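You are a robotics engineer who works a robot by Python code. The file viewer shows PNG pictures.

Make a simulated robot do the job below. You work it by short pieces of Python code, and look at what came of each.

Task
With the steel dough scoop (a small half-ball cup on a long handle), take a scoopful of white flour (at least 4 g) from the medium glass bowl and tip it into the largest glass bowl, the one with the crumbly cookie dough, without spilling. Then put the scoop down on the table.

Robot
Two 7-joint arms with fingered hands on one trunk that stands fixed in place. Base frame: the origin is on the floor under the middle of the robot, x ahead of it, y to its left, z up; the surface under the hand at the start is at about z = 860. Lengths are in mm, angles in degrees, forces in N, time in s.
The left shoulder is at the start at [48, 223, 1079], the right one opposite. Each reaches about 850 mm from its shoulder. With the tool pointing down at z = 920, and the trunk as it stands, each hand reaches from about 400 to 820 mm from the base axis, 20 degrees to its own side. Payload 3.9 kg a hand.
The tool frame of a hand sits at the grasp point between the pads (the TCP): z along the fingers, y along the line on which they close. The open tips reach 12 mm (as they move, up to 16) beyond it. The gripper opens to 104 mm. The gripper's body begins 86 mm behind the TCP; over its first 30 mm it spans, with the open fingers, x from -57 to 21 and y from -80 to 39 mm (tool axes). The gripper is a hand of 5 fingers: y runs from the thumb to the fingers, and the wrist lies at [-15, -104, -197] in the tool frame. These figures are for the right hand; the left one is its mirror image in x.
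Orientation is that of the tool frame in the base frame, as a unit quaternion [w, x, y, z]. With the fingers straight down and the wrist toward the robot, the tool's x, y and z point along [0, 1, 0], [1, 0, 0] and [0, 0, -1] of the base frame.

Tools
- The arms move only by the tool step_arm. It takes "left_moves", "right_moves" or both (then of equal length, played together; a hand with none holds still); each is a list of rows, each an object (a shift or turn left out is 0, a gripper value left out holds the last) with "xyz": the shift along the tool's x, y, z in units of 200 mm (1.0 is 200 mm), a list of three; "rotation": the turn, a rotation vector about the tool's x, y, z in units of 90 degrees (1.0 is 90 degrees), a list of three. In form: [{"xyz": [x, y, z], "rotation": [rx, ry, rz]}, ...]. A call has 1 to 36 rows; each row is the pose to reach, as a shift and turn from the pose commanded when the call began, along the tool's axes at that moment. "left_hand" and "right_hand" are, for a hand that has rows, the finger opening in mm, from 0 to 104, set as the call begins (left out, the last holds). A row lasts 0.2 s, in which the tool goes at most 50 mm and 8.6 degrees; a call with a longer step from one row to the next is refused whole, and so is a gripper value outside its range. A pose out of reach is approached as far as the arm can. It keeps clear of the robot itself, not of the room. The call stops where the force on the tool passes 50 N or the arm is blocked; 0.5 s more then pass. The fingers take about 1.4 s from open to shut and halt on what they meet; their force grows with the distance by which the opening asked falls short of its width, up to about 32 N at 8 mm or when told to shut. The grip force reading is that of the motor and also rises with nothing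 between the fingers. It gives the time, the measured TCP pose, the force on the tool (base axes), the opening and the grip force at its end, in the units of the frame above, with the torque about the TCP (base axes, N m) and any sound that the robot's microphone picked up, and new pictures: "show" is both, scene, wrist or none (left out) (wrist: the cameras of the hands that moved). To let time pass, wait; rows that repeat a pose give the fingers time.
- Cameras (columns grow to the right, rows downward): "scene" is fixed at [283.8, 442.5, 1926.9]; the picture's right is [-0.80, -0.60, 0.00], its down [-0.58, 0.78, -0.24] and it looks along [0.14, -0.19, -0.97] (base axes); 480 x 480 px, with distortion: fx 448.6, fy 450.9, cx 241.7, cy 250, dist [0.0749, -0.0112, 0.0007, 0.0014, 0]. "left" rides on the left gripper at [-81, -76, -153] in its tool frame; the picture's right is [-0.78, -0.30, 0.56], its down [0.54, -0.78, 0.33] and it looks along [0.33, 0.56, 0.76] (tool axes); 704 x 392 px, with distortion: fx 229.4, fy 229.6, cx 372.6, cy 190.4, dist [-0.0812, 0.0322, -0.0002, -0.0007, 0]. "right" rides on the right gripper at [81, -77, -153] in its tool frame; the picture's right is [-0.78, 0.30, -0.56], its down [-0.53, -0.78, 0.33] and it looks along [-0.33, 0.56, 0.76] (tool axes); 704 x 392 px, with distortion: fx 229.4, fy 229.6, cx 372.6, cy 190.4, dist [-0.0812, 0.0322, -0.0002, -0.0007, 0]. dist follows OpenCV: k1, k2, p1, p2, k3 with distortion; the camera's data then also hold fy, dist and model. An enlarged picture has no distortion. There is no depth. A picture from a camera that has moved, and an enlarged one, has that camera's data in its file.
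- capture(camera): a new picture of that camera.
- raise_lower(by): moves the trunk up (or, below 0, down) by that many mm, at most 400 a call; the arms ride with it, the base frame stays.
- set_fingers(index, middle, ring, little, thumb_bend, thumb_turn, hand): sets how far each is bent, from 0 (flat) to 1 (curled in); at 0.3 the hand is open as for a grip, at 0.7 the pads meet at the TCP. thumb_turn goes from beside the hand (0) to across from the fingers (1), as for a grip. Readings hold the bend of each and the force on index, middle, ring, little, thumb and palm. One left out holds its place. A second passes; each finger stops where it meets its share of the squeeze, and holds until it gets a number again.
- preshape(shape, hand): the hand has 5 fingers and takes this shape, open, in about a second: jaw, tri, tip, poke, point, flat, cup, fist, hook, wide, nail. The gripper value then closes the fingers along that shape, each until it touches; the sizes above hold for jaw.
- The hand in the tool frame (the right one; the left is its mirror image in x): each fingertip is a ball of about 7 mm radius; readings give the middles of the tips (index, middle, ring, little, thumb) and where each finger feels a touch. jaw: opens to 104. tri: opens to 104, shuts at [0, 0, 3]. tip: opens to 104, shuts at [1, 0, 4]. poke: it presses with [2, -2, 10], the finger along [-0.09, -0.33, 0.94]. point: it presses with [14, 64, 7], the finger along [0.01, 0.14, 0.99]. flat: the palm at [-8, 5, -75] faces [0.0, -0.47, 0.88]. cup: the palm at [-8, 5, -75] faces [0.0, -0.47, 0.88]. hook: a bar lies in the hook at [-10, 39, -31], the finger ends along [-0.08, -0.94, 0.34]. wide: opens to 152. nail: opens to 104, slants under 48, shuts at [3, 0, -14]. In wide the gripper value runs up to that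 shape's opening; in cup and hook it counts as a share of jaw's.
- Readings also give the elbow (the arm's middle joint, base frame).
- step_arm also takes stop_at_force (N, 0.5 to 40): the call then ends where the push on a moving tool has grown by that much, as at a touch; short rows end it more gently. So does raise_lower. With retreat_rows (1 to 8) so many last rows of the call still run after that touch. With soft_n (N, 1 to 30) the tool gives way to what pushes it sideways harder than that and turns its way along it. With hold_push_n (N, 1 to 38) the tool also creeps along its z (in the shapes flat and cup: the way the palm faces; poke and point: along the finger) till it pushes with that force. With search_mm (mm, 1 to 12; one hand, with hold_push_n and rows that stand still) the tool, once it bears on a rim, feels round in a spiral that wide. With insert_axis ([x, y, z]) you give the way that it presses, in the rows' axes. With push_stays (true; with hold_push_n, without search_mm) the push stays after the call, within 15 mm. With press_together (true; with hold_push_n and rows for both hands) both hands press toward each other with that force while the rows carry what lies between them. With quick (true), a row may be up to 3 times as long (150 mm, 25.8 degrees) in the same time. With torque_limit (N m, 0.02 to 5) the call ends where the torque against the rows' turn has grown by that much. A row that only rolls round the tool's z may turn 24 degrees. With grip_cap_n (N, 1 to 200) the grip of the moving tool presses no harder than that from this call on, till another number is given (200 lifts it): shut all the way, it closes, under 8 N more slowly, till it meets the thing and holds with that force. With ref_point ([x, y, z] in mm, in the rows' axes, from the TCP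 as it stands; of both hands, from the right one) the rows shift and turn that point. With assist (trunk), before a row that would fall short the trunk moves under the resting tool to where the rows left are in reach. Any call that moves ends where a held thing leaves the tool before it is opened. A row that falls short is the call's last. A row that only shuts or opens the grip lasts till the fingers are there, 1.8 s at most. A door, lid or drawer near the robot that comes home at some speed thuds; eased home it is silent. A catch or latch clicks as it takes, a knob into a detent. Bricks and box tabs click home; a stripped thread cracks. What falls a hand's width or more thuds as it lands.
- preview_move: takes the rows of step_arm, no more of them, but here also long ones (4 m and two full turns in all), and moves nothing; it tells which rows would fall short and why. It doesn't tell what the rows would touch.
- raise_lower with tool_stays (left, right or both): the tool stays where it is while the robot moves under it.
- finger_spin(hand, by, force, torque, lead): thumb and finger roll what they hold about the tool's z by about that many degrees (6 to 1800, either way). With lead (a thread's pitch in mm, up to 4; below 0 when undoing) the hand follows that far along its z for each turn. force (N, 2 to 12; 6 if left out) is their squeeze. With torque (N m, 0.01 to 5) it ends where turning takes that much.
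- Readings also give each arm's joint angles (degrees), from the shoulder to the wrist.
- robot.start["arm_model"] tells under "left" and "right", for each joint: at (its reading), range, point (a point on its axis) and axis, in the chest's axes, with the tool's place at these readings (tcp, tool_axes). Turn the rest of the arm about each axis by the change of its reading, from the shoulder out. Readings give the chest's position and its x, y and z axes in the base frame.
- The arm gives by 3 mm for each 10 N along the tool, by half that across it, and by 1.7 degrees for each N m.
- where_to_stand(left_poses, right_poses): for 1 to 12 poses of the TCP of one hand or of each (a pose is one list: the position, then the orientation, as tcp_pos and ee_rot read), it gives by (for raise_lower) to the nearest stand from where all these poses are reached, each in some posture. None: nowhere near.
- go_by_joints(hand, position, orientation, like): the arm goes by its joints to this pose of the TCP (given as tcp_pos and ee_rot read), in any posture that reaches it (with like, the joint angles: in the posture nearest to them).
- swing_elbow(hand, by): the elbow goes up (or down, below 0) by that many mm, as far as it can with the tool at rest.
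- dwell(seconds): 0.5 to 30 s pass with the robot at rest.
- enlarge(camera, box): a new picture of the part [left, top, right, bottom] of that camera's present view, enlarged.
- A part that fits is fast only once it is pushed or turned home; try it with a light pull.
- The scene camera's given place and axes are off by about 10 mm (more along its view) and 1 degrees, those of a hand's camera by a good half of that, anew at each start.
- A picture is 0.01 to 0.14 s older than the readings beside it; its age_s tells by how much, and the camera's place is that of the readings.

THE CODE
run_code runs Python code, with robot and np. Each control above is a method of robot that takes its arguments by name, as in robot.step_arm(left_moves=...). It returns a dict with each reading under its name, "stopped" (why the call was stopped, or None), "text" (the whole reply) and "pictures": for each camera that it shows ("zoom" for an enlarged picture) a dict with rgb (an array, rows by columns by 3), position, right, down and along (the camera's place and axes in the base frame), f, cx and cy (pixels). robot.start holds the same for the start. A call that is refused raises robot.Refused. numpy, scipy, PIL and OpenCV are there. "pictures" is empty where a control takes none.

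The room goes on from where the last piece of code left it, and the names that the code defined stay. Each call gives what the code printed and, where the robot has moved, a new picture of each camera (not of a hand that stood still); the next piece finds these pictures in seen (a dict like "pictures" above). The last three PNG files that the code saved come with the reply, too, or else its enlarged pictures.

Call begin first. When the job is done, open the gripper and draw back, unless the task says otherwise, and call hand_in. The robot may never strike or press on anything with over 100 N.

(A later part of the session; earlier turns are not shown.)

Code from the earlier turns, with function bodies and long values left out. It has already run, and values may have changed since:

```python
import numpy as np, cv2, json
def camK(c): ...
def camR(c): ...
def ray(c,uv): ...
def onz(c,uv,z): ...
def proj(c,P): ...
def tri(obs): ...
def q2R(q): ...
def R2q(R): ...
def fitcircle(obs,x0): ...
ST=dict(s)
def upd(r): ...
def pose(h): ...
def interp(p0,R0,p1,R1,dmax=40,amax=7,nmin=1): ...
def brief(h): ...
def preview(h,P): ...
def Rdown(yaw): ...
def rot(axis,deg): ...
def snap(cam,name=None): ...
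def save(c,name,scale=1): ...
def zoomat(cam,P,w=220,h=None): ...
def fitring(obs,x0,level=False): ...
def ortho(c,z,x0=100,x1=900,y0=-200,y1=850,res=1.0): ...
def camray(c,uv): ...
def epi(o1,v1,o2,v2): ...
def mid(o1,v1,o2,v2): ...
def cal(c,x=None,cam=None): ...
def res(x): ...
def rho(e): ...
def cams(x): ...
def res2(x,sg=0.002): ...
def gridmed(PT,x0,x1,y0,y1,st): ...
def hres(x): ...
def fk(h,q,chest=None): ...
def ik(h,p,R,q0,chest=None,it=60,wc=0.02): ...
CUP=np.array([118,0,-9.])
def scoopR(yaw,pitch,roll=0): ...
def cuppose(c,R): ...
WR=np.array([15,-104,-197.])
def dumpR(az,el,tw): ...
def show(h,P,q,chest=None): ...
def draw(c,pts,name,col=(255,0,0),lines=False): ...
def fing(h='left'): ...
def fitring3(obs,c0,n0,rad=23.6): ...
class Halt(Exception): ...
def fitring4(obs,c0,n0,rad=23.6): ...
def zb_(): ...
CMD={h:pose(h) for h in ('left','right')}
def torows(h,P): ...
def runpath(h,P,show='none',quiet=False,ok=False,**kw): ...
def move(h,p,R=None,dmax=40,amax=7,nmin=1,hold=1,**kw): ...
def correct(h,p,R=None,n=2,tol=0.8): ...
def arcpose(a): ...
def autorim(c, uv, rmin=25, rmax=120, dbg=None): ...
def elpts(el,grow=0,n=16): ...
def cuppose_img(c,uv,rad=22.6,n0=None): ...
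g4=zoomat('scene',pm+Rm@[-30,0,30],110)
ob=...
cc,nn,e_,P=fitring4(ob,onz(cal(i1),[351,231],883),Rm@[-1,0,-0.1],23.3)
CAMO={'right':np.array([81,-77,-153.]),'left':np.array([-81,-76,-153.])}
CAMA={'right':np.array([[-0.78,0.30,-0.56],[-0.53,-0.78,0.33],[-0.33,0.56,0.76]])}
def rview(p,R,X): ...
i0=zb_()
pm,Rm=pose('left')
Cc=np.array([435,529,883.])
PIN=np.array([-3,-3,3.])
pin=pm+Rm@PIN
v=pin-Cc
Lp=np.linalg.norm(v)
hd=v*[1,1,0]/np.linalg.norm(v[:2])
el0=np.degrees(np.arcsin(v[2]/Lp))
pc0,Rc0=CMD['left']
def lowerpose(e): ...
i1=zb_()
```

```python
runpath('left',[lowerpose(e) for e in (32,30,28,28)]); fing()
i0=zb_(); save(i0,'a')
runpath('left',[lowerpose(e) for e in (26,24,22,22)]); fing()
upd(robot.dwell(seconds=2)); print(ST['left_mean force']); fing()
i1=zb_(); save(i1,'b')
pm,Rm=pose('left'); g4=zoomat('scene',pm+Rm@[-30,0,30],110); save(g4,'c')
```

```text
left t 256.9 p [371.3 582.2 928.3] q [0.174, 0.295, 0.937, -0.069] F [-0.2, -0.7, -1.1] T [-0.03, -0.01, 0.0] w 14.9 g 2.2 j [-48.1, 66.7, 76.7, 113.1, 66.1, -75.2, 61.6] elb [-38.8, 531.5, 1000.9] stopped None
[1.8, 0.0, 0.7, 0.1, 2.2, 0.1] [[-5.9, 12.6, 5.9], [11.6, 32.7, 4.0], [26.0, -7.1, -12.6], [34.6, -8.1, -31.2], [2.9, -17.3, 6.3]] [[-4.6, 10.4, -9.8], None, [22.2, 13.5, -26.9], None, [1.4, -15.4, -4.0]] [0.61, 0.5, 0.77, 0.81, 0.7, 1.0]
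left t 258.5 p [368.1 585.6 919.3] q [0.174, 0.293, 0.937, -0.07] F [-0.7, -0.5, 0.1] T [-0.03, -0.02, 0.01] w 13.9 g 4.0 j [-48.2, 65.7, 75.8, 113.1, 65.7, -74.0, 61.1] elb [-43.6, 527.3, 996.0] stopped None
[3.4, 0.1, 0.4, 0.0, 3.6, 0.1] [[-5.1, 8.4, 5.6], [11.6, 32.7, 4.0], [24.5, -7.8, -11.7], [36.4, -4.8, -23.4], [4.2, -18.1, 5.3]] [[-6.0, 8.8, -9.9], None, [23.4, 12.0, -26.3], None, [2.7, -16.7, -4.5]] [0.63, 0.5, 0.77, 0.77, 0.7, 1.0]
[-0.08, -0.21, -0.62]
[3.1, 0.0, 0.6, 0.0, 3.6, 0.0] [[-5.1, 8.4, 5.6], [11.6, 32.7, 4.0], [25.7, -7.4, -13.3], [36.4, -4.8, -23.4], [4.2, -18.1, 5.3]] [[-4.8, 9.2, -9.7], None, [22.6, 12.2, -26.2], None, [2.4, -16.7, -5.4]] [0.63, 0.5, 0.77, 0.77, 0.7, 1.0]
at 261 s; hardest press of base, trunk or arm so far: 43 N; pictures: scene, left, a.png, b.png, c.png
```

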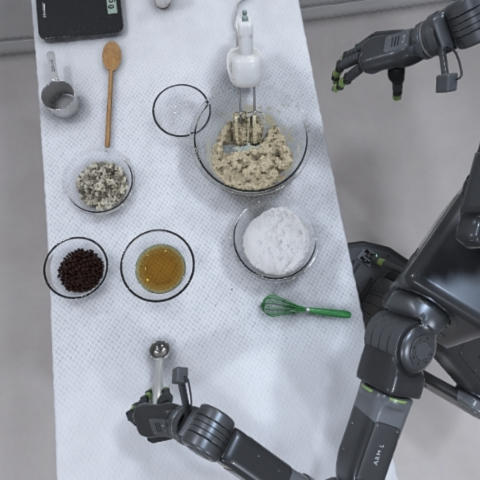

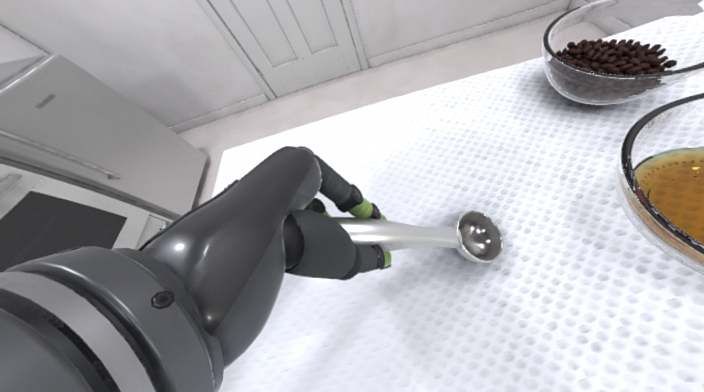

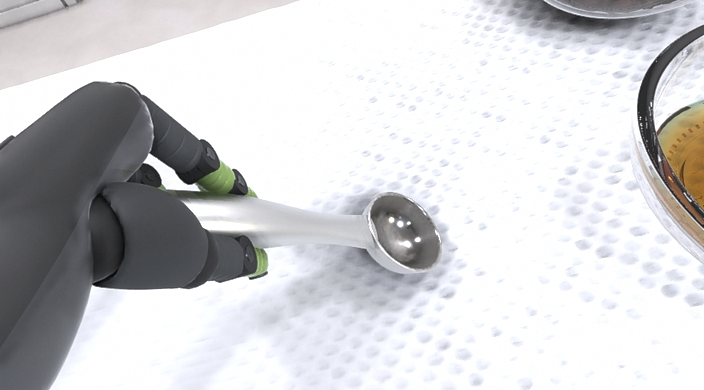

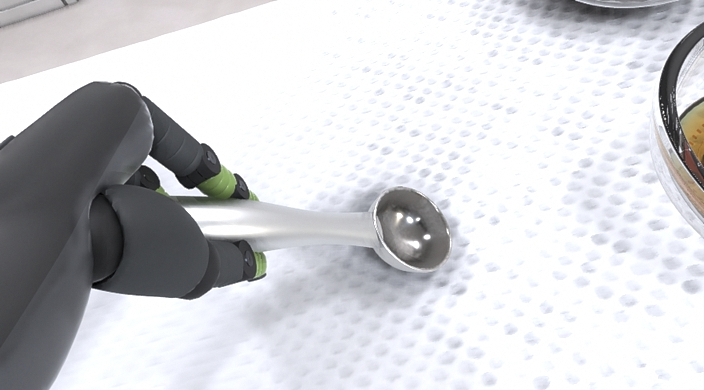

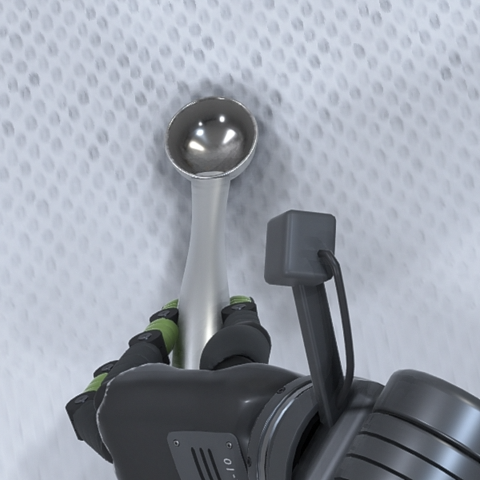

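```python
r=upd(robot.set_fingers(index=0.58,thumb_bend=0.55,hand='left')); fing()
upd(robot.dwell(seconds=1.5)); print(ST['left_mean force']); fing()
i0=zb_(); save(i0,'a')
pc,Rc=CMD['left']; SUP=np.array([24,3,-33.]); sp=pc+Rc@SUP
def turnpose(d):
    R_=Rc@rot([0,1,0],d); return (sp-R_@SUP,R_)
print([ (d,turnpose(d)[0].round(),round(turnpose(d)[1][2,0],2)) for d in (10,21,26)])
runpath('left',[turnpose(d) for d in (2,4,6,8,10,12,12)]); fing()
i1=zb_(); save(i1,'b')
```

```text
[0.0, 0.0, 0.6, 0.0, 0.0, 0.1] [[-4.9, 21.7, 6.9], [11.6, 32.7, 4.0], [24.8, -8.1, -13.6], [36.4, -4.8, -23.4], [4.0, -31.5, 4.2]] [None, None, [21.7, 0.9, -18.1], None, None] [0.54, 0.5, 0.77, 0.77, 0.53, 1.0]
[-0.17, 0.19, -0.93]
[0.0, 0.0, 0.8, 0.0, 0.0, 0.0] [[-5.8, 23.5, 7.7], [11.6, 32.7, 4.0], [24.8, -7.3, -14.0], [36.4, -4.8, -23.4], [3.9, -31.5, 3.7]] [None, None, [24.4, 0.3, -18.9], None, None] [0.54, 0.5, 0.77, 0.77, 0.56, 1.0]
[(10, array([364., 586., 913.]), np.float64(-0.2)), (21, array([359., 589., 907.]), np.float64(-0.01)), (26, array([357., 591., 905.]), np.float64(0.08))]
left t 267.7 p [363.2 587.  912.1] q [0.074, 0.3, 0.95, -0.037] F [-0.1, -0.2, -0.6] T [0.01, 0.0, 0.0] w 46.0 g 0.2 j [-45.4, 70.5, 71.3, 113.4, 59.3, -83.3, 60.3] elb [-18.6, 536.5, 1011.6] stopped None
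[0.0, 0.0, 0.2, 0.2, 0.0, 0.0] [[-6.4, 31.7, 7.0], [11.6, 32.7, 4.0], [25.1, -7.6, -12.8], [37.4, -4.7, -22.2], [4.5, -28.1, 2.2]] [None, None, [24.4, 0.3, -18.9], None, None] [0.48, 0.5, 0.77, 0.77, 0.58, 1.0]
at 268 s; hardest press of base, trunk or arm so far: 43 N; pictures: scene, left, a.png, b.png
```

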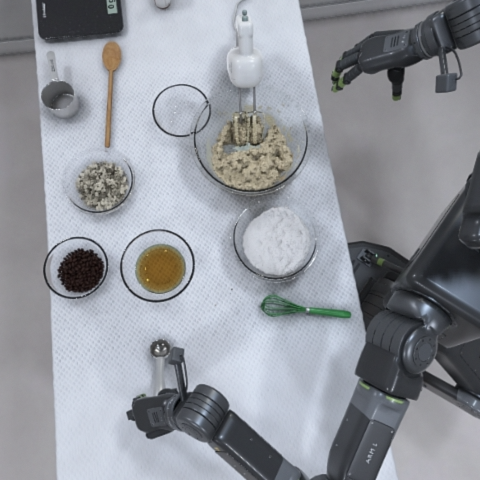

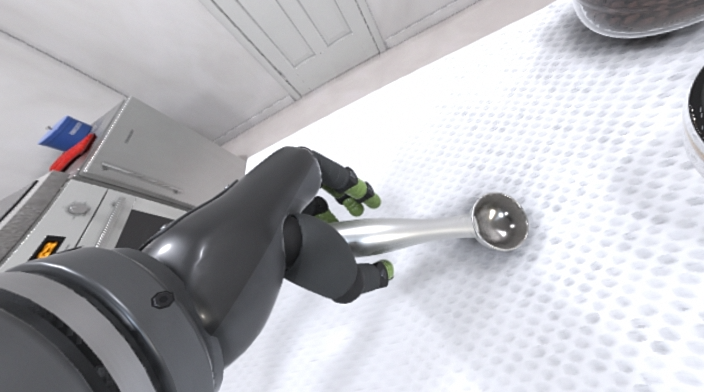

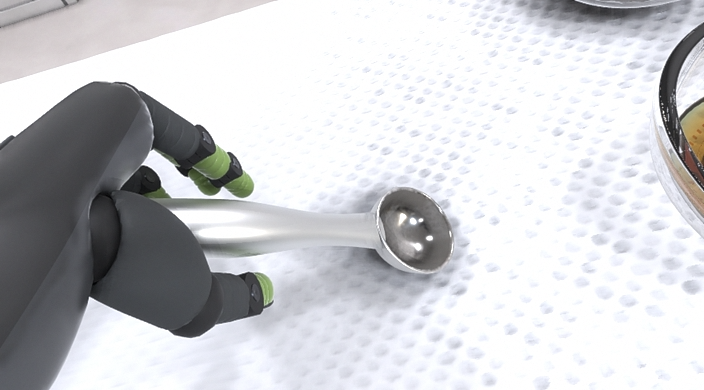

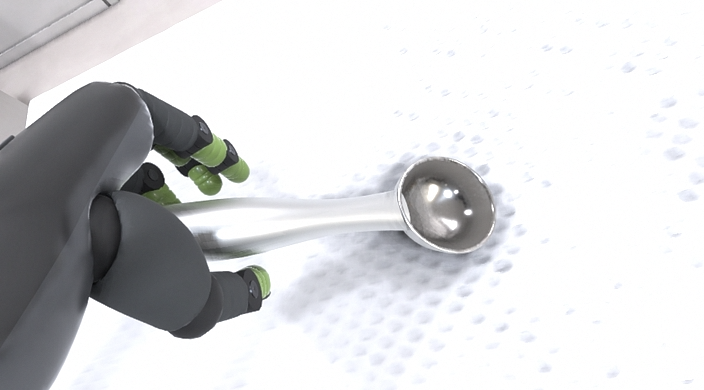

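```python
pm,Rm=pose('left'); P_=onz(cal(i1),[447,204],882); ct=Rm.T@(P_-pm); print(P_,ct)
pc,Rc=CMD['left']; SUP=np.array([28,1,-33.]); sp=pc+Rc@SUP
yawerr=np.degrees(np.arctan2(ct[1]-1,28-ct[0])); print(yawerr)
def turnpose(d,y):
    R_=rot([0,0,1],y)@Rc@rot([0,1,0],d); return (sp-R_@SUP,R_)
for y in (-10,10):
    pp,RR=turnpose(12,y); print(y,RR.T@(P_-pp),pp)
```

```text
[422.2 513.7 882. ] [-84.2 -25.1  45.1]
-13.09963457572786
-10 [-100.6   -3.2   18.8] [354.5 587.  905.4]
10 [-91.1 -45.9  20.6] [360.4 594.1 905.4]
at 268 s; hardest press of base, trunk or arm so far: 43 N; pictures: none, as the robot has not moved
```

```python
runpath('left',[turnpose(14*t,-12*t) for t in np.linspace(0,1,9)[1:]]+[turnpose(14,-12)]); fing()
i0=zb_(); save(i0,'a')
pm,Rm=pose('left'); g4=zoomat('scene',pm+Rm@[-40,0,10],110); save(g4,'c')
```

```text
left t 272.0 p [353.  588.6 906.3] q [-0.044, 0.399, 0.916, 0.001] F [-0.5, -0.5, -0.2] T [-0.06, -0.01, 0.01] w 46.0 g 0.8 j [-42.9, 73.1, 66.9, 113.8, 56.5, -87.4, 45.8] elb [-4.7, 541.5, 1017.1] stopped None
[0.0, 0.1, 0.1, 0.5, 0.0, 0.0] [[-6.4, 31.7, 7.0], [11.6, 32.7, 4.0], [25.1, -7.6, -12.8], [36.9, -2.5, -22.3], [4.5, -28.1, 2.2]] [None, None, None, [36.5, -0.7, -27.2], None] [0.48, 0.5, 0.77, 0.77, 0.58, 1.0]
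at 272 s; hardest press of base, trunk or arm so far: 43 N; pictures: scene, left, a.png, c.png
```

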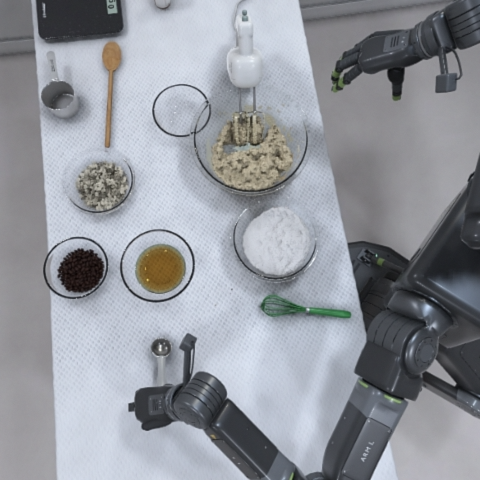

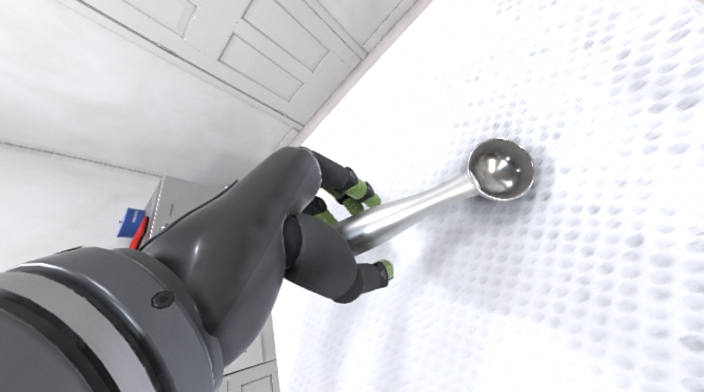

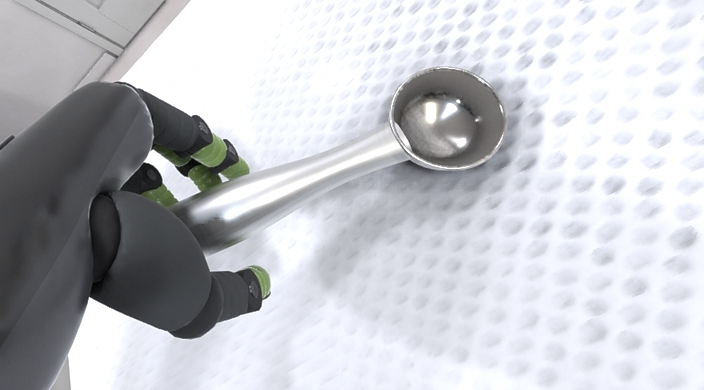

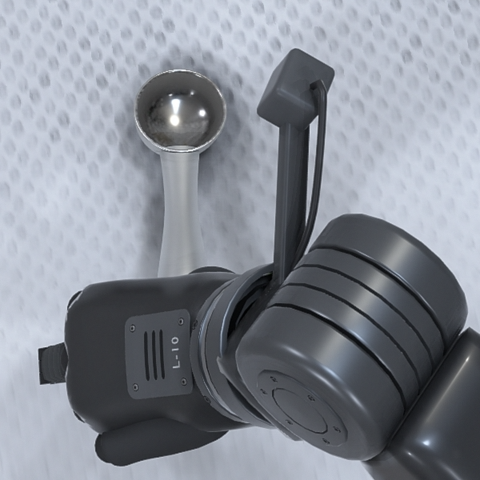

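```python
r=upd(robot.set_fingers(thumb_bend=0.48,hand='left')); fing()
for k in range(4):
    r=upd(robot.set_fingers(index=0.79,middle=0.78,hand='left')); fing()
    if min(ST['left_bend'][:2])>0.76: break
i0=zb_(); save(i0,'a')
```

```text
[0.1, 0.0, 0.1, 0.0, 0.1, 0.0] [[-6.4, 31.7, 7.0], [11.6, 32.7, 4.0], [25.1, -7.6, -12.8], [36.2, -3.9, -20.9], [4.6, -36.1, 3.4]] [None, None, None, [36.5, -0.7, -27.2], None] [0.48, 0.5, 0.77, 0.76, 0.51, 1.0]
[0.2, 0.1, 0.4, 0.0, 0.0, 0.1] [[-5.2, -0.6, -0.8], [9.7, 4.0, -6.0], [25.1, -7.6, -12.8], [37.7, -3.7, -22.6], [4.6, -36.1, 3.4]] [None, None, [23.5, -9.0, -17.6], None, None] [0.73, 0.74, 0.77, 0.77, 0.58, 1.0]
[1.1, 0.0, 0.0, 0.1, 0.8, 0.0] [[-4.9, -8.5, -8.9], [10.1, -7.1, -11.9], [25.1, -8.0, -13.1], [37.7, -3.7, -22.6], [-1.8, -39.5, 3.8]] [[-7.1, -12.0, -12.9], None, None, None, [-0.5, -33.4, -20.0]] [0.78, 0.78, 0.77, 0.77, 0.47, 0.99]
at 279 s; hardest press of base, trunk or arm so far: 43 N; pictures: scene, left, a.png
```

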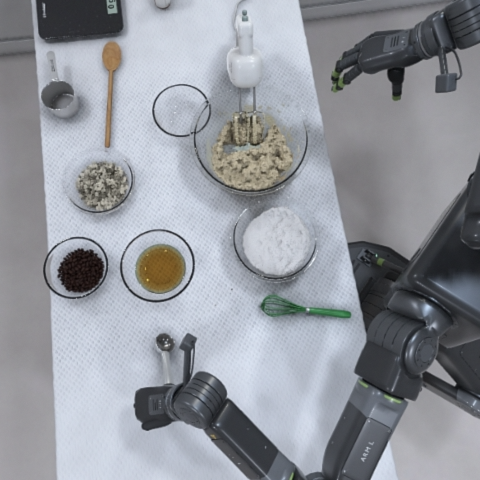

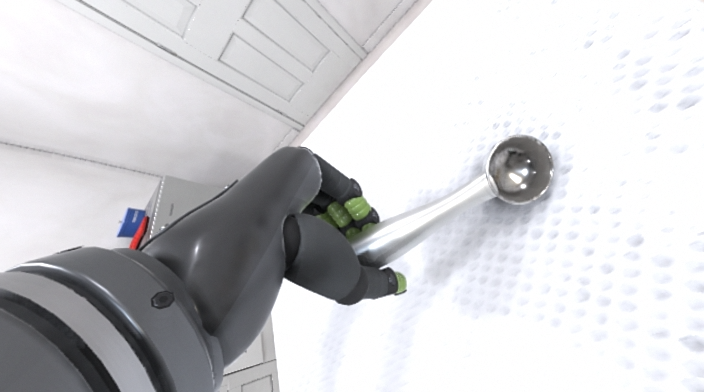

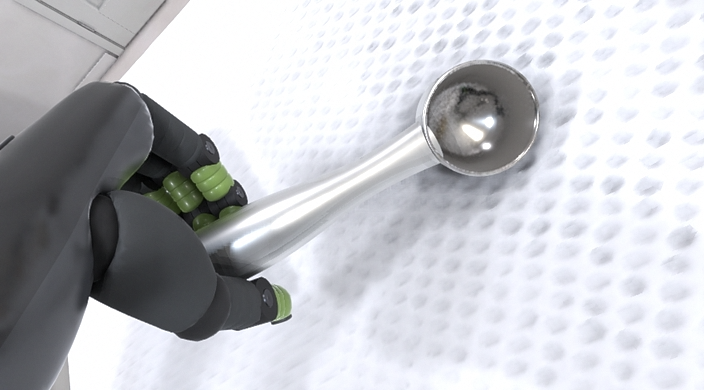

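```python
pc,Rc=CMD['left']
P=interp(pc,Rc,pc+[-3,3,-28],Rc,dmax=4)
runpath('left',P+[P[-1]],stop_at_force=5,ok=True); fing()
for b in (0.42,0.36,0.3):
    r=upd(robot.set_fingers(thumb_bend=b,hand='left')); fing()
upd(robot.dwell(seconds=1.5)); print(ST['left_mean force']); fing()
i0=zb_(); save(i0,'a')
```

```text
left t 282.5 p [349.9 591.9 877.9] q [-0.044, 0.399, 0.916, 0.001] F [0.0, 0.8, 0.2] T [0.0, 0.01, 0.0] w 14.9 g 1.2 j [-43.8, 71.1, 63.3, 114.0, 54.0, -83.3, 46.6] elb [-15.4, 539.9, 1011.9] stopped None
[1.0, 0.0, 0.0, 0.0, 0.7, 0.0] [[-4.1, -13.0, -13.3], [10.1, -7.1, -11.9], [25.1, -8.0, -13.1], [37.7, -3.7, -22.6], [0.8, -37.8, 2.2]] [[-5.5, -16.1, -19.4], None, None, None, [0.2, -33.7, -23.8]] [0.8, 0.78, 0.77, 0.77, 0.58, 1.0]
[0.5, 0.1, 0.1, 0.0, 0.2, 0.0] [[-5.3, -10.9, -11.8], [10.1, -7.1, -11.9], [25.1, -8.0, -13.1], [37.7, -3.7, -22.6], [4.4, -47.0, 0.6]] [[-7.3, -16.2, -6.4], None, None, None, None] [0.79, 0.78, 0.77, 0.77, 0.45, 0.94]
[0.4, 0.1, 0.1, 0.0, 0.0, 0.0] [[-5.3, -10.9, -11.8], [10.1, -7.1, -11.9], [25.1, -8.0, -13.1], [37.7, -3.7, -22.6], [2.3, -50.3, 4.0]] [[-9.0, -15.1, -4.9], None, None, None, None] [0.79, 0.78, 0.77, 0.77, 0.43, 1.0]
[0.0, 0.0, 0.1, 0.0, 0.0, 0.0] [[-5.3, -10.9, -11.8], [10.1, -7.1, -11.9], [25.1, -8.0, -13.1], [37.7, -3.7, -22.6], [4.2, -57.7, 1.4]] [[-9.0, -15.1, -4.9], None, None, None, None] [0.79, 0.78, 0.77, 0.77, 0.34, 1.0]
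[0.12, 0.03, 0.29]
[0.0, 0.1, 0.1, 0.0, 0.0, 0.0] [[-5.1, -9.9, -11.6], [10.1, -7.1, -11.9], [25.1, -8.0, -13.1], [37.7, -3.7, -22.6], [3.8, -59.9, 0.4]] [[-9.0, -15.1, -4.9], None, None, None, None] [0.79, 0.78, 0.77, 0.77, 0.3, 1.0]
at 288 s; hardest press of base, trunk or arm so far: 43 N; pictures: scene, left, a.png
```

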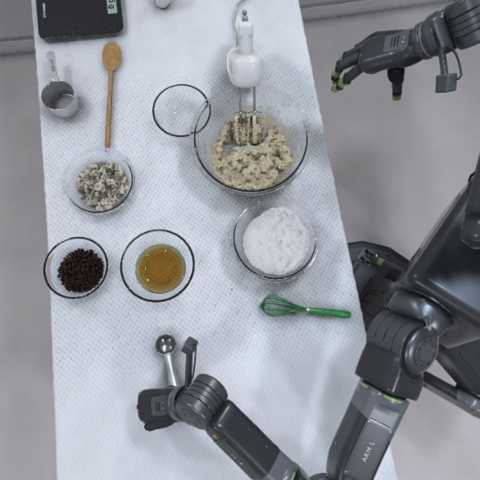

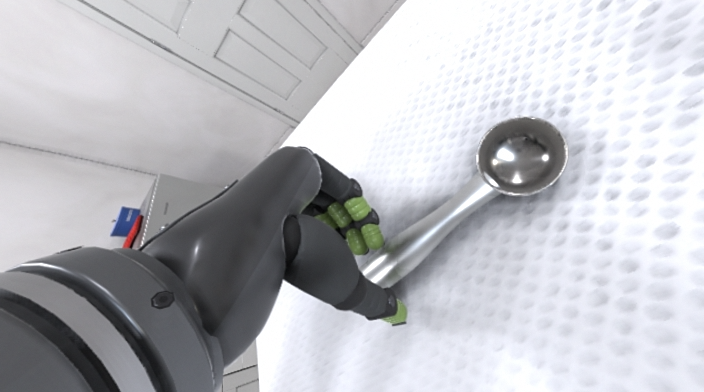

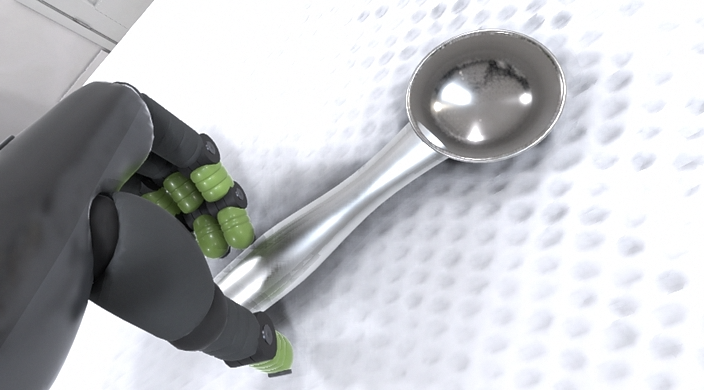

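```python
pc,Rc=CMD['left']
try: move('left',pc+[0,0,80],Rc,dmax=10,grip_cap_n=200)
except Halt: 
    brief('left'); move('left',pc+[0,0,80],Rc,dmax=10,grip_cap_n=200)
ims=[]
for sh in ('tip','tri'):
    r=upd(robot.preshape(shape=sh,hand='left')); print(sh); fing()
    move('left',CMD['left'][0],nmin=6,left_hand=24,quiet=True); print(ST['left_gripper_width']); fing()
    z_=dict(robot.enlarge(camera='left',box=[270,130,450,310])['pictures']['zoom']); ims.append(z_)
save(ims[0],'a');save(ims[1],'b')
```

```text
left t 291.8 p [350.  590.5 957.8] q [-0.044, 0.399, 0.916, 0.002] F [0.3, -0.3, -0.5] T [0.03, 0.04, 0.02] w 35.9 g 0.0 j [-37.8, 75.6, 71.4, 111.9, 59.7, -95.5, 42.0] elb [12.3, 543.1, 1025.8] stopped None
tip
[0.0, 0.0, 0.0, 0.1, 0.0, 0.0] [[-0.1, 56.6, 3.1], [8.7, -4.6, -43.4], [25.1, -7.7, -53.9], [36.1, -7.7, -58.0], [0.4, -59.8, 1.4]] [[-9.0, -15.1, -4.9], None, None, None, None] [0.33, 0.91, 0.94, 0.94, 0.35, 0.98]
23.2
[0.0, 0.0, 0.0, 0.0, 0.1, 0.1] [[0.0, 18.8, 4.0], [8.5, -3.8, -46.5], [24.7, -7.5, -56.3], [36.5, -7.9, -61.1], [0.3, -20.0, 3.0]] [[-9.0, -15.1, -4.9], None, None, None, None] [0.6, 0.93, 0.95, 0.96, 0.61, 1.0]
tri
[0.0, 0.0, 0.0, 0.1, 0.0, 0.0] [[-8.4, 57.6, 2.6], [9.1, 52.8, 3.6], [24.7, -7.5, -56.3], [36.5, -7.9, -61.1], [0.5, -59.6, 1.6]] [[-9.0, -15.1, -4.9], None, None, None, None] [0.31, 0.35, 0.95, 0.96, 0.33, 0.98]
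24.9
[0.0, 0.0, 0.0, 0.0, 0.1, 0.0] [[-9.4, 19.1, 4.0], [8.7, 18.7, 3.4], [24.7, -6.7, -54.7], [36.5, -7.9, -61.1], [0.4, -20.0, 2.8]] [[-9.0, -15.1, -4.9], None, None, None, None] [0.6, 0.61, 0.95, 0.96, 0.6, 1.0]
at 299 s; hardest press of base, trunk or arm so far: 43 N; pictures: scene, left, a.png, b.png
```

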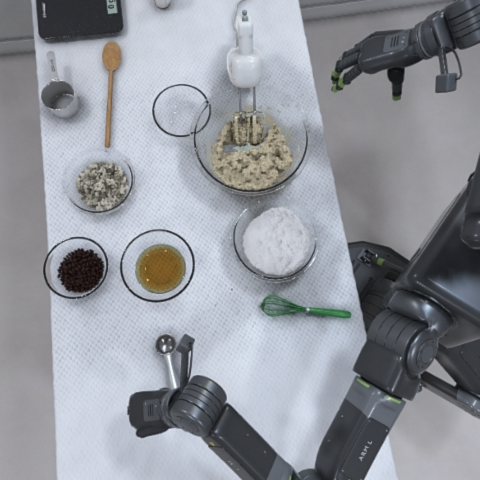

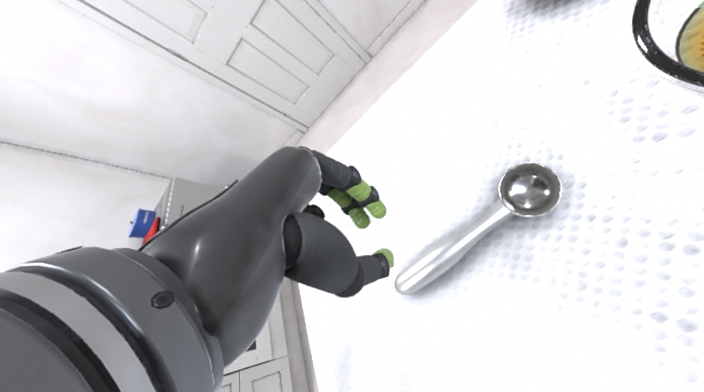

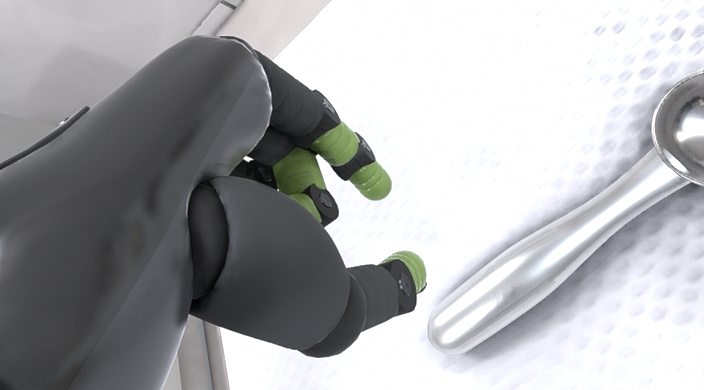

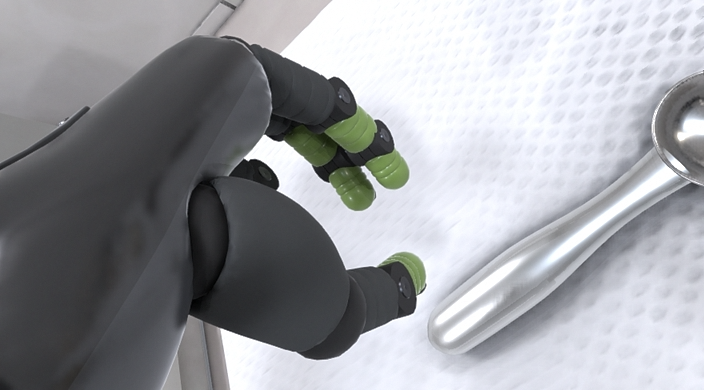

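```python
def setgrasp(cup,n,c):
    global CUP,SF
    n=np.array(n,float);n/=np.linalg.norm(n); c=np.array(c,float); c=c-n*(c@n); c/=np.linalg.norm(c)
    CUP=np.array(cup,float); SF=np.c_[c,np.cross(n,c),n]   # scoop frame in tool
setgrasp([-96,0,31],[-np.sin(np.radians(17)),0,-np.cos(np.radians(17))],[-1,0,0.36])
def scoopR(phi,pitch,roll=0): return rot([0,0,1],phi)@rot([0,1,0],pitch)@rot([1,0,0],roll)@SF.T
def dumpR(az,el,tw):
    w=WR-CUP; w/=np.linalg.norm(w); n=SF[:,2]; u=n-w*(n@w); u/=np.linalg.norm(u)
    W=np.array([np.cos(np.radians(el))*np.cos(np.radians(az)),np.cos(np.radians(el))*np.sin(np.radians(az)),np.sin(np.radians(el))])
    U=np.array([0,0,1.])-W*W[2]; U/=np.linalg.norm(U); U=rot(W,tw)@U
    return np.c_[W,U,np.cross(W,U)]@np.c_[w,u,np.cross(w,u)].T
def show(h,P,q,chest=None):
    for p,R in P:
        q,e1,e2,pts=ik(h,p,R,q,chest)
        print('tcp',p.round(),'tilt %.0f hz %.2f'%(np.degrees(np.arccos((R@SF[:,2])[2])),-(R@SF[:,0])[2]),'q',q.round(),'err %.0f'%(e1+e2),'elb',pts[3].round(),'wr',pts[5].round(),'cam',(p+R@CAMO['left']).round())
    return q
FC=np.array([361,166,0.])
for dz in (0,100):
  ch=np.array(ST['chest position'])+[0,0,dz]
  for phi in (-150,):
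    print('dz',dz,'phi',phi); d_=np.array([np.cos(np.radians(phi)),np.sin(np.radians(phi)),0])
    q1=show('left',[cuppose(FC+d_*t+[0,0,z],scoopR(phi,pi)) for t,z,pi in [(-30,1000,30),(-30,960,55),(-25,905,55),(10,900,45),(25,915,25),(25,1000,0)]],[-0.6,97.4,40.2,129.5,115.8,-72.2,2.4],ch)
    for az in (100,125):
        print('dump',az)
        show('left',[cuppose([510,50,1015],dumpR(az,el,tw)) for el,tw in [(42,0),(40,-30),(35,-60),(28,-90),(20,-120),(12,-150),(7,-170)]],q1,ch)
```

```text
dz 0 phi -150
tcp [ 462.  224. 1052.] tilt 30 hz 0.50 q [-21. 122.  47. 112. 121. -52. -22.] err 0 elb [ 150.  492. 1231.] wr [ 384.  300. 1247.] cam [ 326.  233. 1183.]
tcp [ 436.  209. 1044.] tilt 55 hz 0.82 q [ -9. 122.  39. 136.  82. -45.   7.] err 0 elb [ 118.  492. 1248.] wr [ 289.  245. 1208.] cam [ 261.  196. 1114.]
tcp [432. 207. 989.] tilt 55 hz 0.82 q [-17. 121.  36. 141.  64. -43.  19.] err 0 elb [ 138.  496. 1232.] wr [ 284.  242. 1153.] cam [ 257.  194. 1059.]
tcp [413. 196. 972.] tilt 45 hz 0.71 q [-17. 121.  36. 140.  76. -40.  14.] err 0 elb [ 139.  497. 1230.] wr [ 292.  247. 1154.] cam [ 251.  190. 1070.]
tcp [418. 199. 959.] tilt 25 hz 0.42 q [-24. 119.  38. 126. 111. -40. -11.] err 0 elb [ 152.  501. 1213.] wr [ 355.  283. 1156.] cam [ 292.  214. 1099.]
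tcp [ 427.  204. 1002.] tilt 0 hz -0.00 q [-37. 120.  52. 105. 142. -60. -26.] err 0 elb [ 184.  497. 1192.] wr [ 437.  330. 1186.] cam [ 360.  253. 1172.]
dump 100
tcp [ 546.  144. 1016.] tilt 1 hz -0.01 q [-37. 138.  48.  98. 123. -39.  24.] err 0 elb [ 235.  431. 1245.] wr [ 474.  251. 1199.] cam [ 463.  143. 1186.]
tcp [ 571.  127. 1038.] tilt 23 hz 0.22 q [-45. 132.  59.  99. 119. -30.  -2.] err 0 elb [ 242.  452. 1208.] wr [ 473.  257. 1191.] cam [ 434.  159. 1164.]
tcp [ 577.  106. 1065.] tilt 46 hz 0.49 q [-58. 127.  75. 100. 131. -23. -45.] err 0 elb [ 245.  473. 1157.] wr [ 471.  272. 1172.] cam [ 418.  188. 1126.]
tcp [ 561.   92. 1091.] tilt 71 hz 0.75 q [ -66.  123.   86.  102.  164.  -24. -107.] err 39 elb [ 236.  487. 1128.] wr [ 461.  289. 1173.] cam [ 419.  217. 1077.]
tcp [ 527.   89. 1106.] tilt 97 hz 0.91 q [ -66.  117.  101.  108.  164.  -33. -152.] err 171 elb [ 209.  504. 1125.] wr [ 407.  305. 1239.] cam [ 439.  236. 1027.]
tcp [ 486.   94. 1102.] tilt 119 hz 0.87 q [ -66.  112.  106.  113.  164.  -42. -172.] err 199 elb [ 185.  517. 1120.] wr [ 371.  322. 1257.] cam [472. 244. 988.]
tcp [ 460.   98. 1088.] tilt 130 hz 0.73 q [ -66.  108.  108.  117.  164.  -44. -172.] err 199 elb [ 161.  528. 1114.] wr [ 343.  332. 1256.] cam [495. 245. 974.]
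dump 125
tcp [ 503.  151. 1016.] tilt 1 hz -0.01 q [-21. 141.  36. 117.  95. -37.  79.] err 0 elb [ 190.  419. 1296.] wr [ 393.  217. 1199.] cam [ 428.  114. 1186.]
tcp [ 533.  145. 1038.] tilt 23 hz 0.22 q [-25. 136.  42. 118.  72. -31.  69.] err 0 elb [ 195.  440. 1272.] wr [ 389.  222. 1191.] cam [ 395.  116. 1164.]
tcp [ 547.  129. 1065.] tilt 46 hz 0.49 q [-30. 130.  46. 121.  40. -23.  67.] err 0 elb [ 196.  465. 1239.] wr [ 381.  234. 1172.] cam [ 368.  136. 1126.]
tcp [ 538.  110. 1091.] tilt 71 hz 0.75 q [-43. 121.  58. 124.   3. -16.  67.] err 0 elb [ 198.  494. 1181.] wr [ 371.  249. 1143.] cam [ 357.  163. 1077.]
tcp [ 509.   93. 1106.] tilt 97 hz 0.91 q [-61. 114.  72. 127. -60. -11.  93.] err 0 elb [ 193.  512. 1126.] wr [ 362.  261. 1109.] cam [ 367.  189. 1027.]
tcp [ 469.   80. 1102.] tilt 119 hz 0.87 q [ -51.  115.   54.  128. -107.  -27.  106.] err 0 elb [ 188.  511. 1144.] wr [ 356.  270. 1072.] cam [393. 210. 988.]
tcp [ 444.   72. 1088.] tilt 130 hz 0.73 q [ -45.  119.   40.  129. -114.  -37.   90.] err 0 elb [ 194.  502. 1167.] wr [ 354.  273. 1048.] cam [414. 220. 974.]
dz 100 phi -150
tcp [ 462.  224. 1052.] tilt 30 hz 0.50 q [-28. 120.  38. 120. 108. -38. -17.] err 0 elb [ 164.  499. 1309.] wr [ 384.  300. 1247.] cam [ 326.  233. 1183.]
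tcp [ 436.  209. 1044.] tilt 55 hz 0.82 q [-24. 121.  33. 142.  48. -42.  28.] err 0 elb [ 159.  495. 1319.] wr [ 289.  245. 1208.] cam [ 261.  196. 1114.]
tcp [432. 207. 989.] tilt 55 hz 0.82 q [-37. 122.  33. 143.  29. -45.  40.] err 0 elb [ 190.  494. 1293.] wr [ 284.  242. 1153.] cam [ 257.  194. 1059.]
tcp [413. 196. 972.] tilt 45 hz 0.71 q [-35. 123.  30. 142.  39. -37.  39.] err 0 elb [ 189.  491. 1301.] wr [ 292.  247. 1154.] cam [ 251.  190. 1070.]
tcp [418. 199. 959.] tilt 25 hz 0.42 q [-24. 147.   6. 128.  66.   4.  34.] err 0 elb [ 213.  398. 1398.] wr [ 355.  283. 1156.] cam [ 292.  214. 1099.]
tcp [ 427.  204. 1002.] tilt 0 hz -0.00 q [-28. 144.   9. 108.   9.  39. 105.] err 0 elb [ 220.  412. 1381.] wr [ 437.  330. 1186.] cam [ 360.  253. 1172.]
dump 100
tcp [ 546.  144. 1016.] tilt 1 hz -0.01 q [-34. 147.  20. 103.  -8.  12. 162.] err 30 elb [ 250.  394. 1370.] wr [ 470.  283. 1194.] cam [ 463.  143. 1186.]
tcp [ 571.  127. 1038.] tilt 23 hz 0.22 q [-41. 141.  34. 103. -14.   7. 133.] err 0 elb [ 259.  417. 1334.] wr [ 473.  257. 1191.] cam [ 434.  159. 1164.]
tcp [ 577.  106. 1065.] tilt 46 hz 0.49 q [-62. 127.  63. 103. -20.  11. 101.] err 0 elb [ 253.  471. 1240.] wr [ 471.  272. 1172.] cam [ 418.  188. 1126.]
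tcp [ 561.   92. 1091.] tilt 71 hz 0.75 q [-63. 126.  58. 103.  37.  27.  18.] err 0 elb [ 248.  476. 1234.] wr [ 468.  289. 1144.] cam [ 419.  217. 1077.]
tcp [ 527.   89. 1106.] tilt 97 hz 0.91 q [-60. 128.  46. 102.  46.  51. -19.] err 0 elb [ 252.  471. 1244.] wr [ 465.  304. 1109.] cam [ 439.  236. 1027.]
tcp [ 486.   94. 1102.] tilt 119 hz 0.87 q [-60. 131.  39. 100.  43.  68. -50.] err 0 elb [ 262.  462. 1243.] wr [ 464.  314. 1072.] cam [472. 244. 988.]
tcp [ 460.   98. 1088.] tilt 130 hz 0.73 q [-61. 133.  35.  98.  39.  75. -72.] err 0 elb [ 273.  453. 1242.] wr [ 463.  318. 1048.] cam [495. 245. 974.]
dump 125
tcp [ 503.  151. 1016.] tilt 1 hz -0.01 q [-33. 141.  33. 121.  65. -32. 104.] err 0 elb [ 235.  417. 1362.] wr [ 393.  217. 1199.] cam [ 428.  114. 1186.]
tcp [ 533.  145. 1038.] tilt 23 hz 0.22 q [-38. 136.  39. 122.  38. -32.  95.] err 0 elb [ 235.  442. 1332.] wr [ 389.  222. 1191.] cam [ 395.  116. 1164.]
tcp [ 547.  129. 1065.] tilt 46 hz 0.49 q [-45. 129.  44. 124.   5. -29.  91.] err 0 elb [ 231.  467. 1295.] wr [ 381.  234. 1172.] cam [ 368.  136. 1126.]
tcp [ 538.  110. 1091.] tilt 71 hz 0.75 q [-54. 123.  49. 126. -37. -26.  96.] err 0 elb [ 223.  488. 1255.] wr [ 371.  249. 1143.] cam [ 357.  163. 1077.]
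tcp [ 509.   93. 1106.] tilt 97 hz 0.91 q [-54. 123.  42. 126. -79. -35. 104.] err 0 elb [ 223.  490. 1250.] wr [ 362.  261. 1109.] cam [ 367.  189. 1027.]
tcp [ 469.   80. 1102.] tilt 119 hz 0.87 q [ -53.  128.   31.  125. -100.  -50.   89.] err 0 elb [ 239.  475. 1262.] wr [ 356.  270. 1072.] cam [393. 210. 988.]
tcp [ 444.   72. 1088.] tilt 130 hz 0.73 q [ -54.  131.   26.  123. -108.  -55.   71.] err 0 elb [ 255.  462. 1264.] wr [ 354.  273. 1048.] cam [414. 220. 974.]
at 299 s; hardest press of base, trunk or arm so far: 43 N; pictures: none, as the robot has not moved
```

```python
SC=[375,545,875]
move('left',[345,600,960],Rdown(43),left_hand=56,hold=3)
za=zoomat('left',SC,300); save(za,'a')
move('left',[290,610,950],Rdown(20),hold=3)
zb=zoomat('left',SC,330); save(zb,'b')
zc=zoomat('scene',SC,110); save(zc,'c')
```

```text
left t 302.4 p [344.3 600.2 960.6] q [0.001, 0.399, 0.917, 0.002] F [0.3, 0.5, 0.4] T [-0.03, -0.01, 0.0] w 53.9 g 0.1 j [-36.0, 71.7, 73.0, 111.7, 60.4, -92.7, 39.8] elb [-4.9, 538.4, 1006.1] stopped None
left t 304.1 p [290.  610.9 952.9] q [0.002, 0.575, 0.818, 0.002] F [0.9, 0.1, -1.1] T [-0.02, 0.01, 0.02] w 54.0 g 0.1 j [-36.9, 61.2, 83.3, 109.3, 74.5, -90.7, 6.3] elb [-44.3, 518.8, 968.5] stopped None
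at 304 s; hardest press of base, trunk or arm so far: 43 N; pictures: scene, left, a.png, b.png, c.png
```

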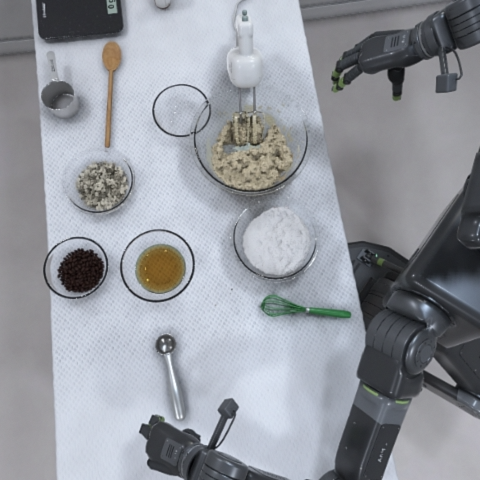

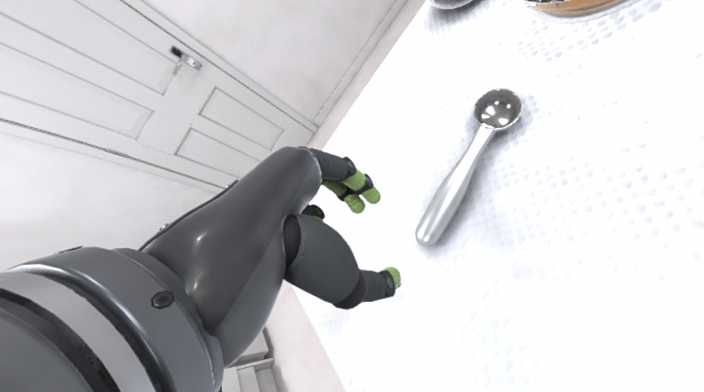

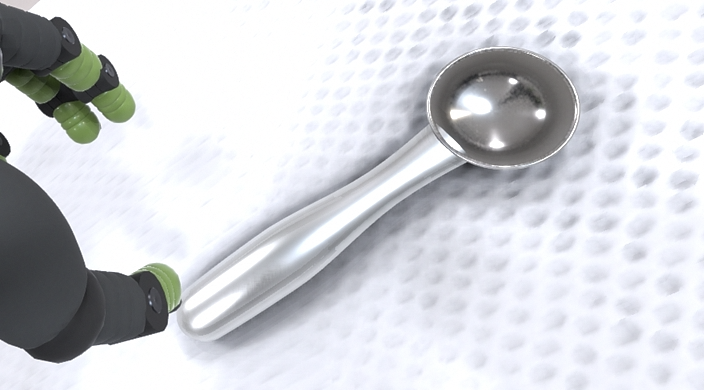

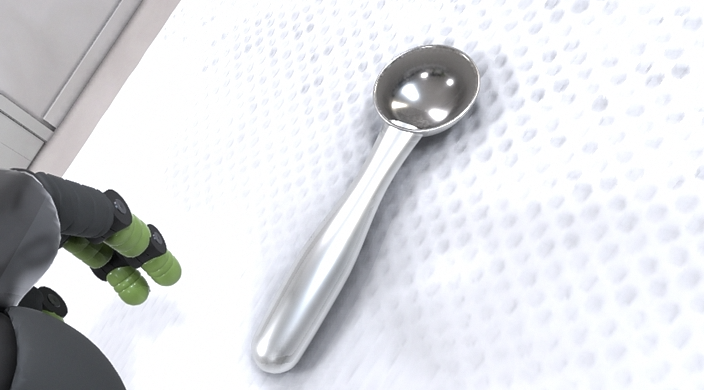

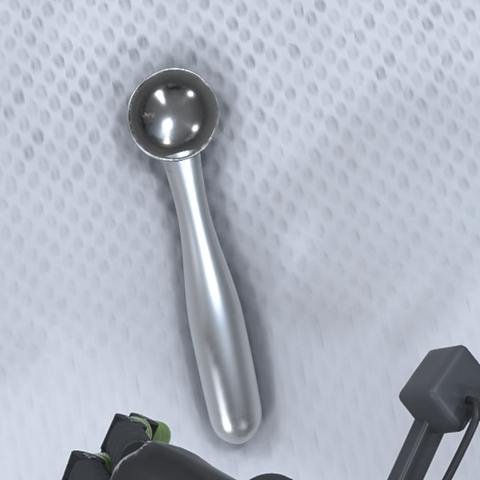

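```python
ob=[(cal(za),[[427,103],[503,46],[579,108],[503,168],[449,63],[557,65],[557,150],[449,150]]),(cal(zb),[[373,96],[435,45],[480,82],[420,134],[395,59],[470,56],[462,118],[384,122]]),(cal(zc),[[128,115],[174,69],[219,114],[173,160],[141,82],[206,82],[205,147],[141,147]])]
c0=onz(cal(za),[503,107],881)
cc,nn,e_,P=fitring4(ob,c0,[0,0,1],23.3); print(cc,np.round(nn,2).tolist(),e_)
Ez=[onz(cal(c_),u,873.5) for c_,u in [(za,[204,315]),(zb,[278,350]),(zc,[235,418])]]; print(Ez)
Nz=[onz(cal(c_),u,875) for c_,u in [(za,[436,152]),(zb,[396,145]),(zc,[185,175])]]; print(Nz)
Ec=np.mean(Ez[:2],0); HD=np.mean(Nz[:2],0)-Ec; HD[2]=0; HD/=np.linalg.norm(HD); HA=Ec-HD*13; az=np.degrees(np.arctan2(HD[1],HD[0])); print(az,np.linalg.norm(cc-HA))
r=upd(robot.raise_lower(by=100)); CMD={h:pose(h) for h in ('left','right')}; brief('left'); brief('right'); print(ST['chest position'],ST['chest axes'])
RG=Rdown(az+90)@rot([0,1,0],-15); G=HA+HD*66; print(G)
pp=np.array([G[0],G[1],980])
for q0 in ([-10,90,25,105,60,-75,45],[-25,100,35,105,70,-65,50]):
    print(ik('left',pp,RG,q0,wc=0)[:3:2],ik('left',pp,RG,q0,wc=0)[3][3])
```

```text
[419.6 499.1 881.2] [-0.28, -0.05, 0.96] 0.7477032331938649
[array([302.4, 594.6, 873.5]), array([300.8, 594.2, 873.5]), array([301.9, 598. , 873.5])]
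[array([399.8, 516.5, 875. ]), array([396.7, 517.5, 875. ]), array([396. , 520.5, 875. ])]
-38.68732895312279 164.837002942968
left t 308.3 p [ 290.9  611.8 1050.2] q [0.001, 0.574, 0.819, 0.002] F [0.1, 0.5, 0.5] T [0.02, 0.01, 0.02] w 54.0 g 0.1 j [-11.4, 59.5, 62.9, 107.2, 61.7, -101.8, 2.6] elb [-5.8, 513.8, 1028.1] stopped None
right t 308.3 p [ 375.6 -129.2 1227.5] q [-0.002, 0.54, 0.842, 0.002] F [0.0, -0.8, -1.2] T [0.01, 0.03, -0.01] w 97.2 g 0.0 j [105.1, 42.1, -52.0, 116.4, -89.1, 103.6, -130.0] elb [265.5, -432.2, 1244.2] stopped None
[-19.1, 1.4, 1176.4] [[0.9993, -0.0001, -0.0383], [0.0, 1.0, -0.0015], [0.0383, 0.0015, 0.9993]]
[343.  561.3 873.5]
(array([-12.4,  51.6,  47.3, 117.1,  45. , -92.3,  46.3]), np.float64(4.635971386609393e-15)) [-15.1 488.1 986.7]
(array([-21.3,  56.3,  49.6, 117.1,  49. , -86.7,  51.5]), np.float64(8.665425921394819e-15)) [ -35.5  503.2 1015.6]
at 308 s; hardest press of base, trunk or arm so far: 43 N; pictures: scene, right, left
```

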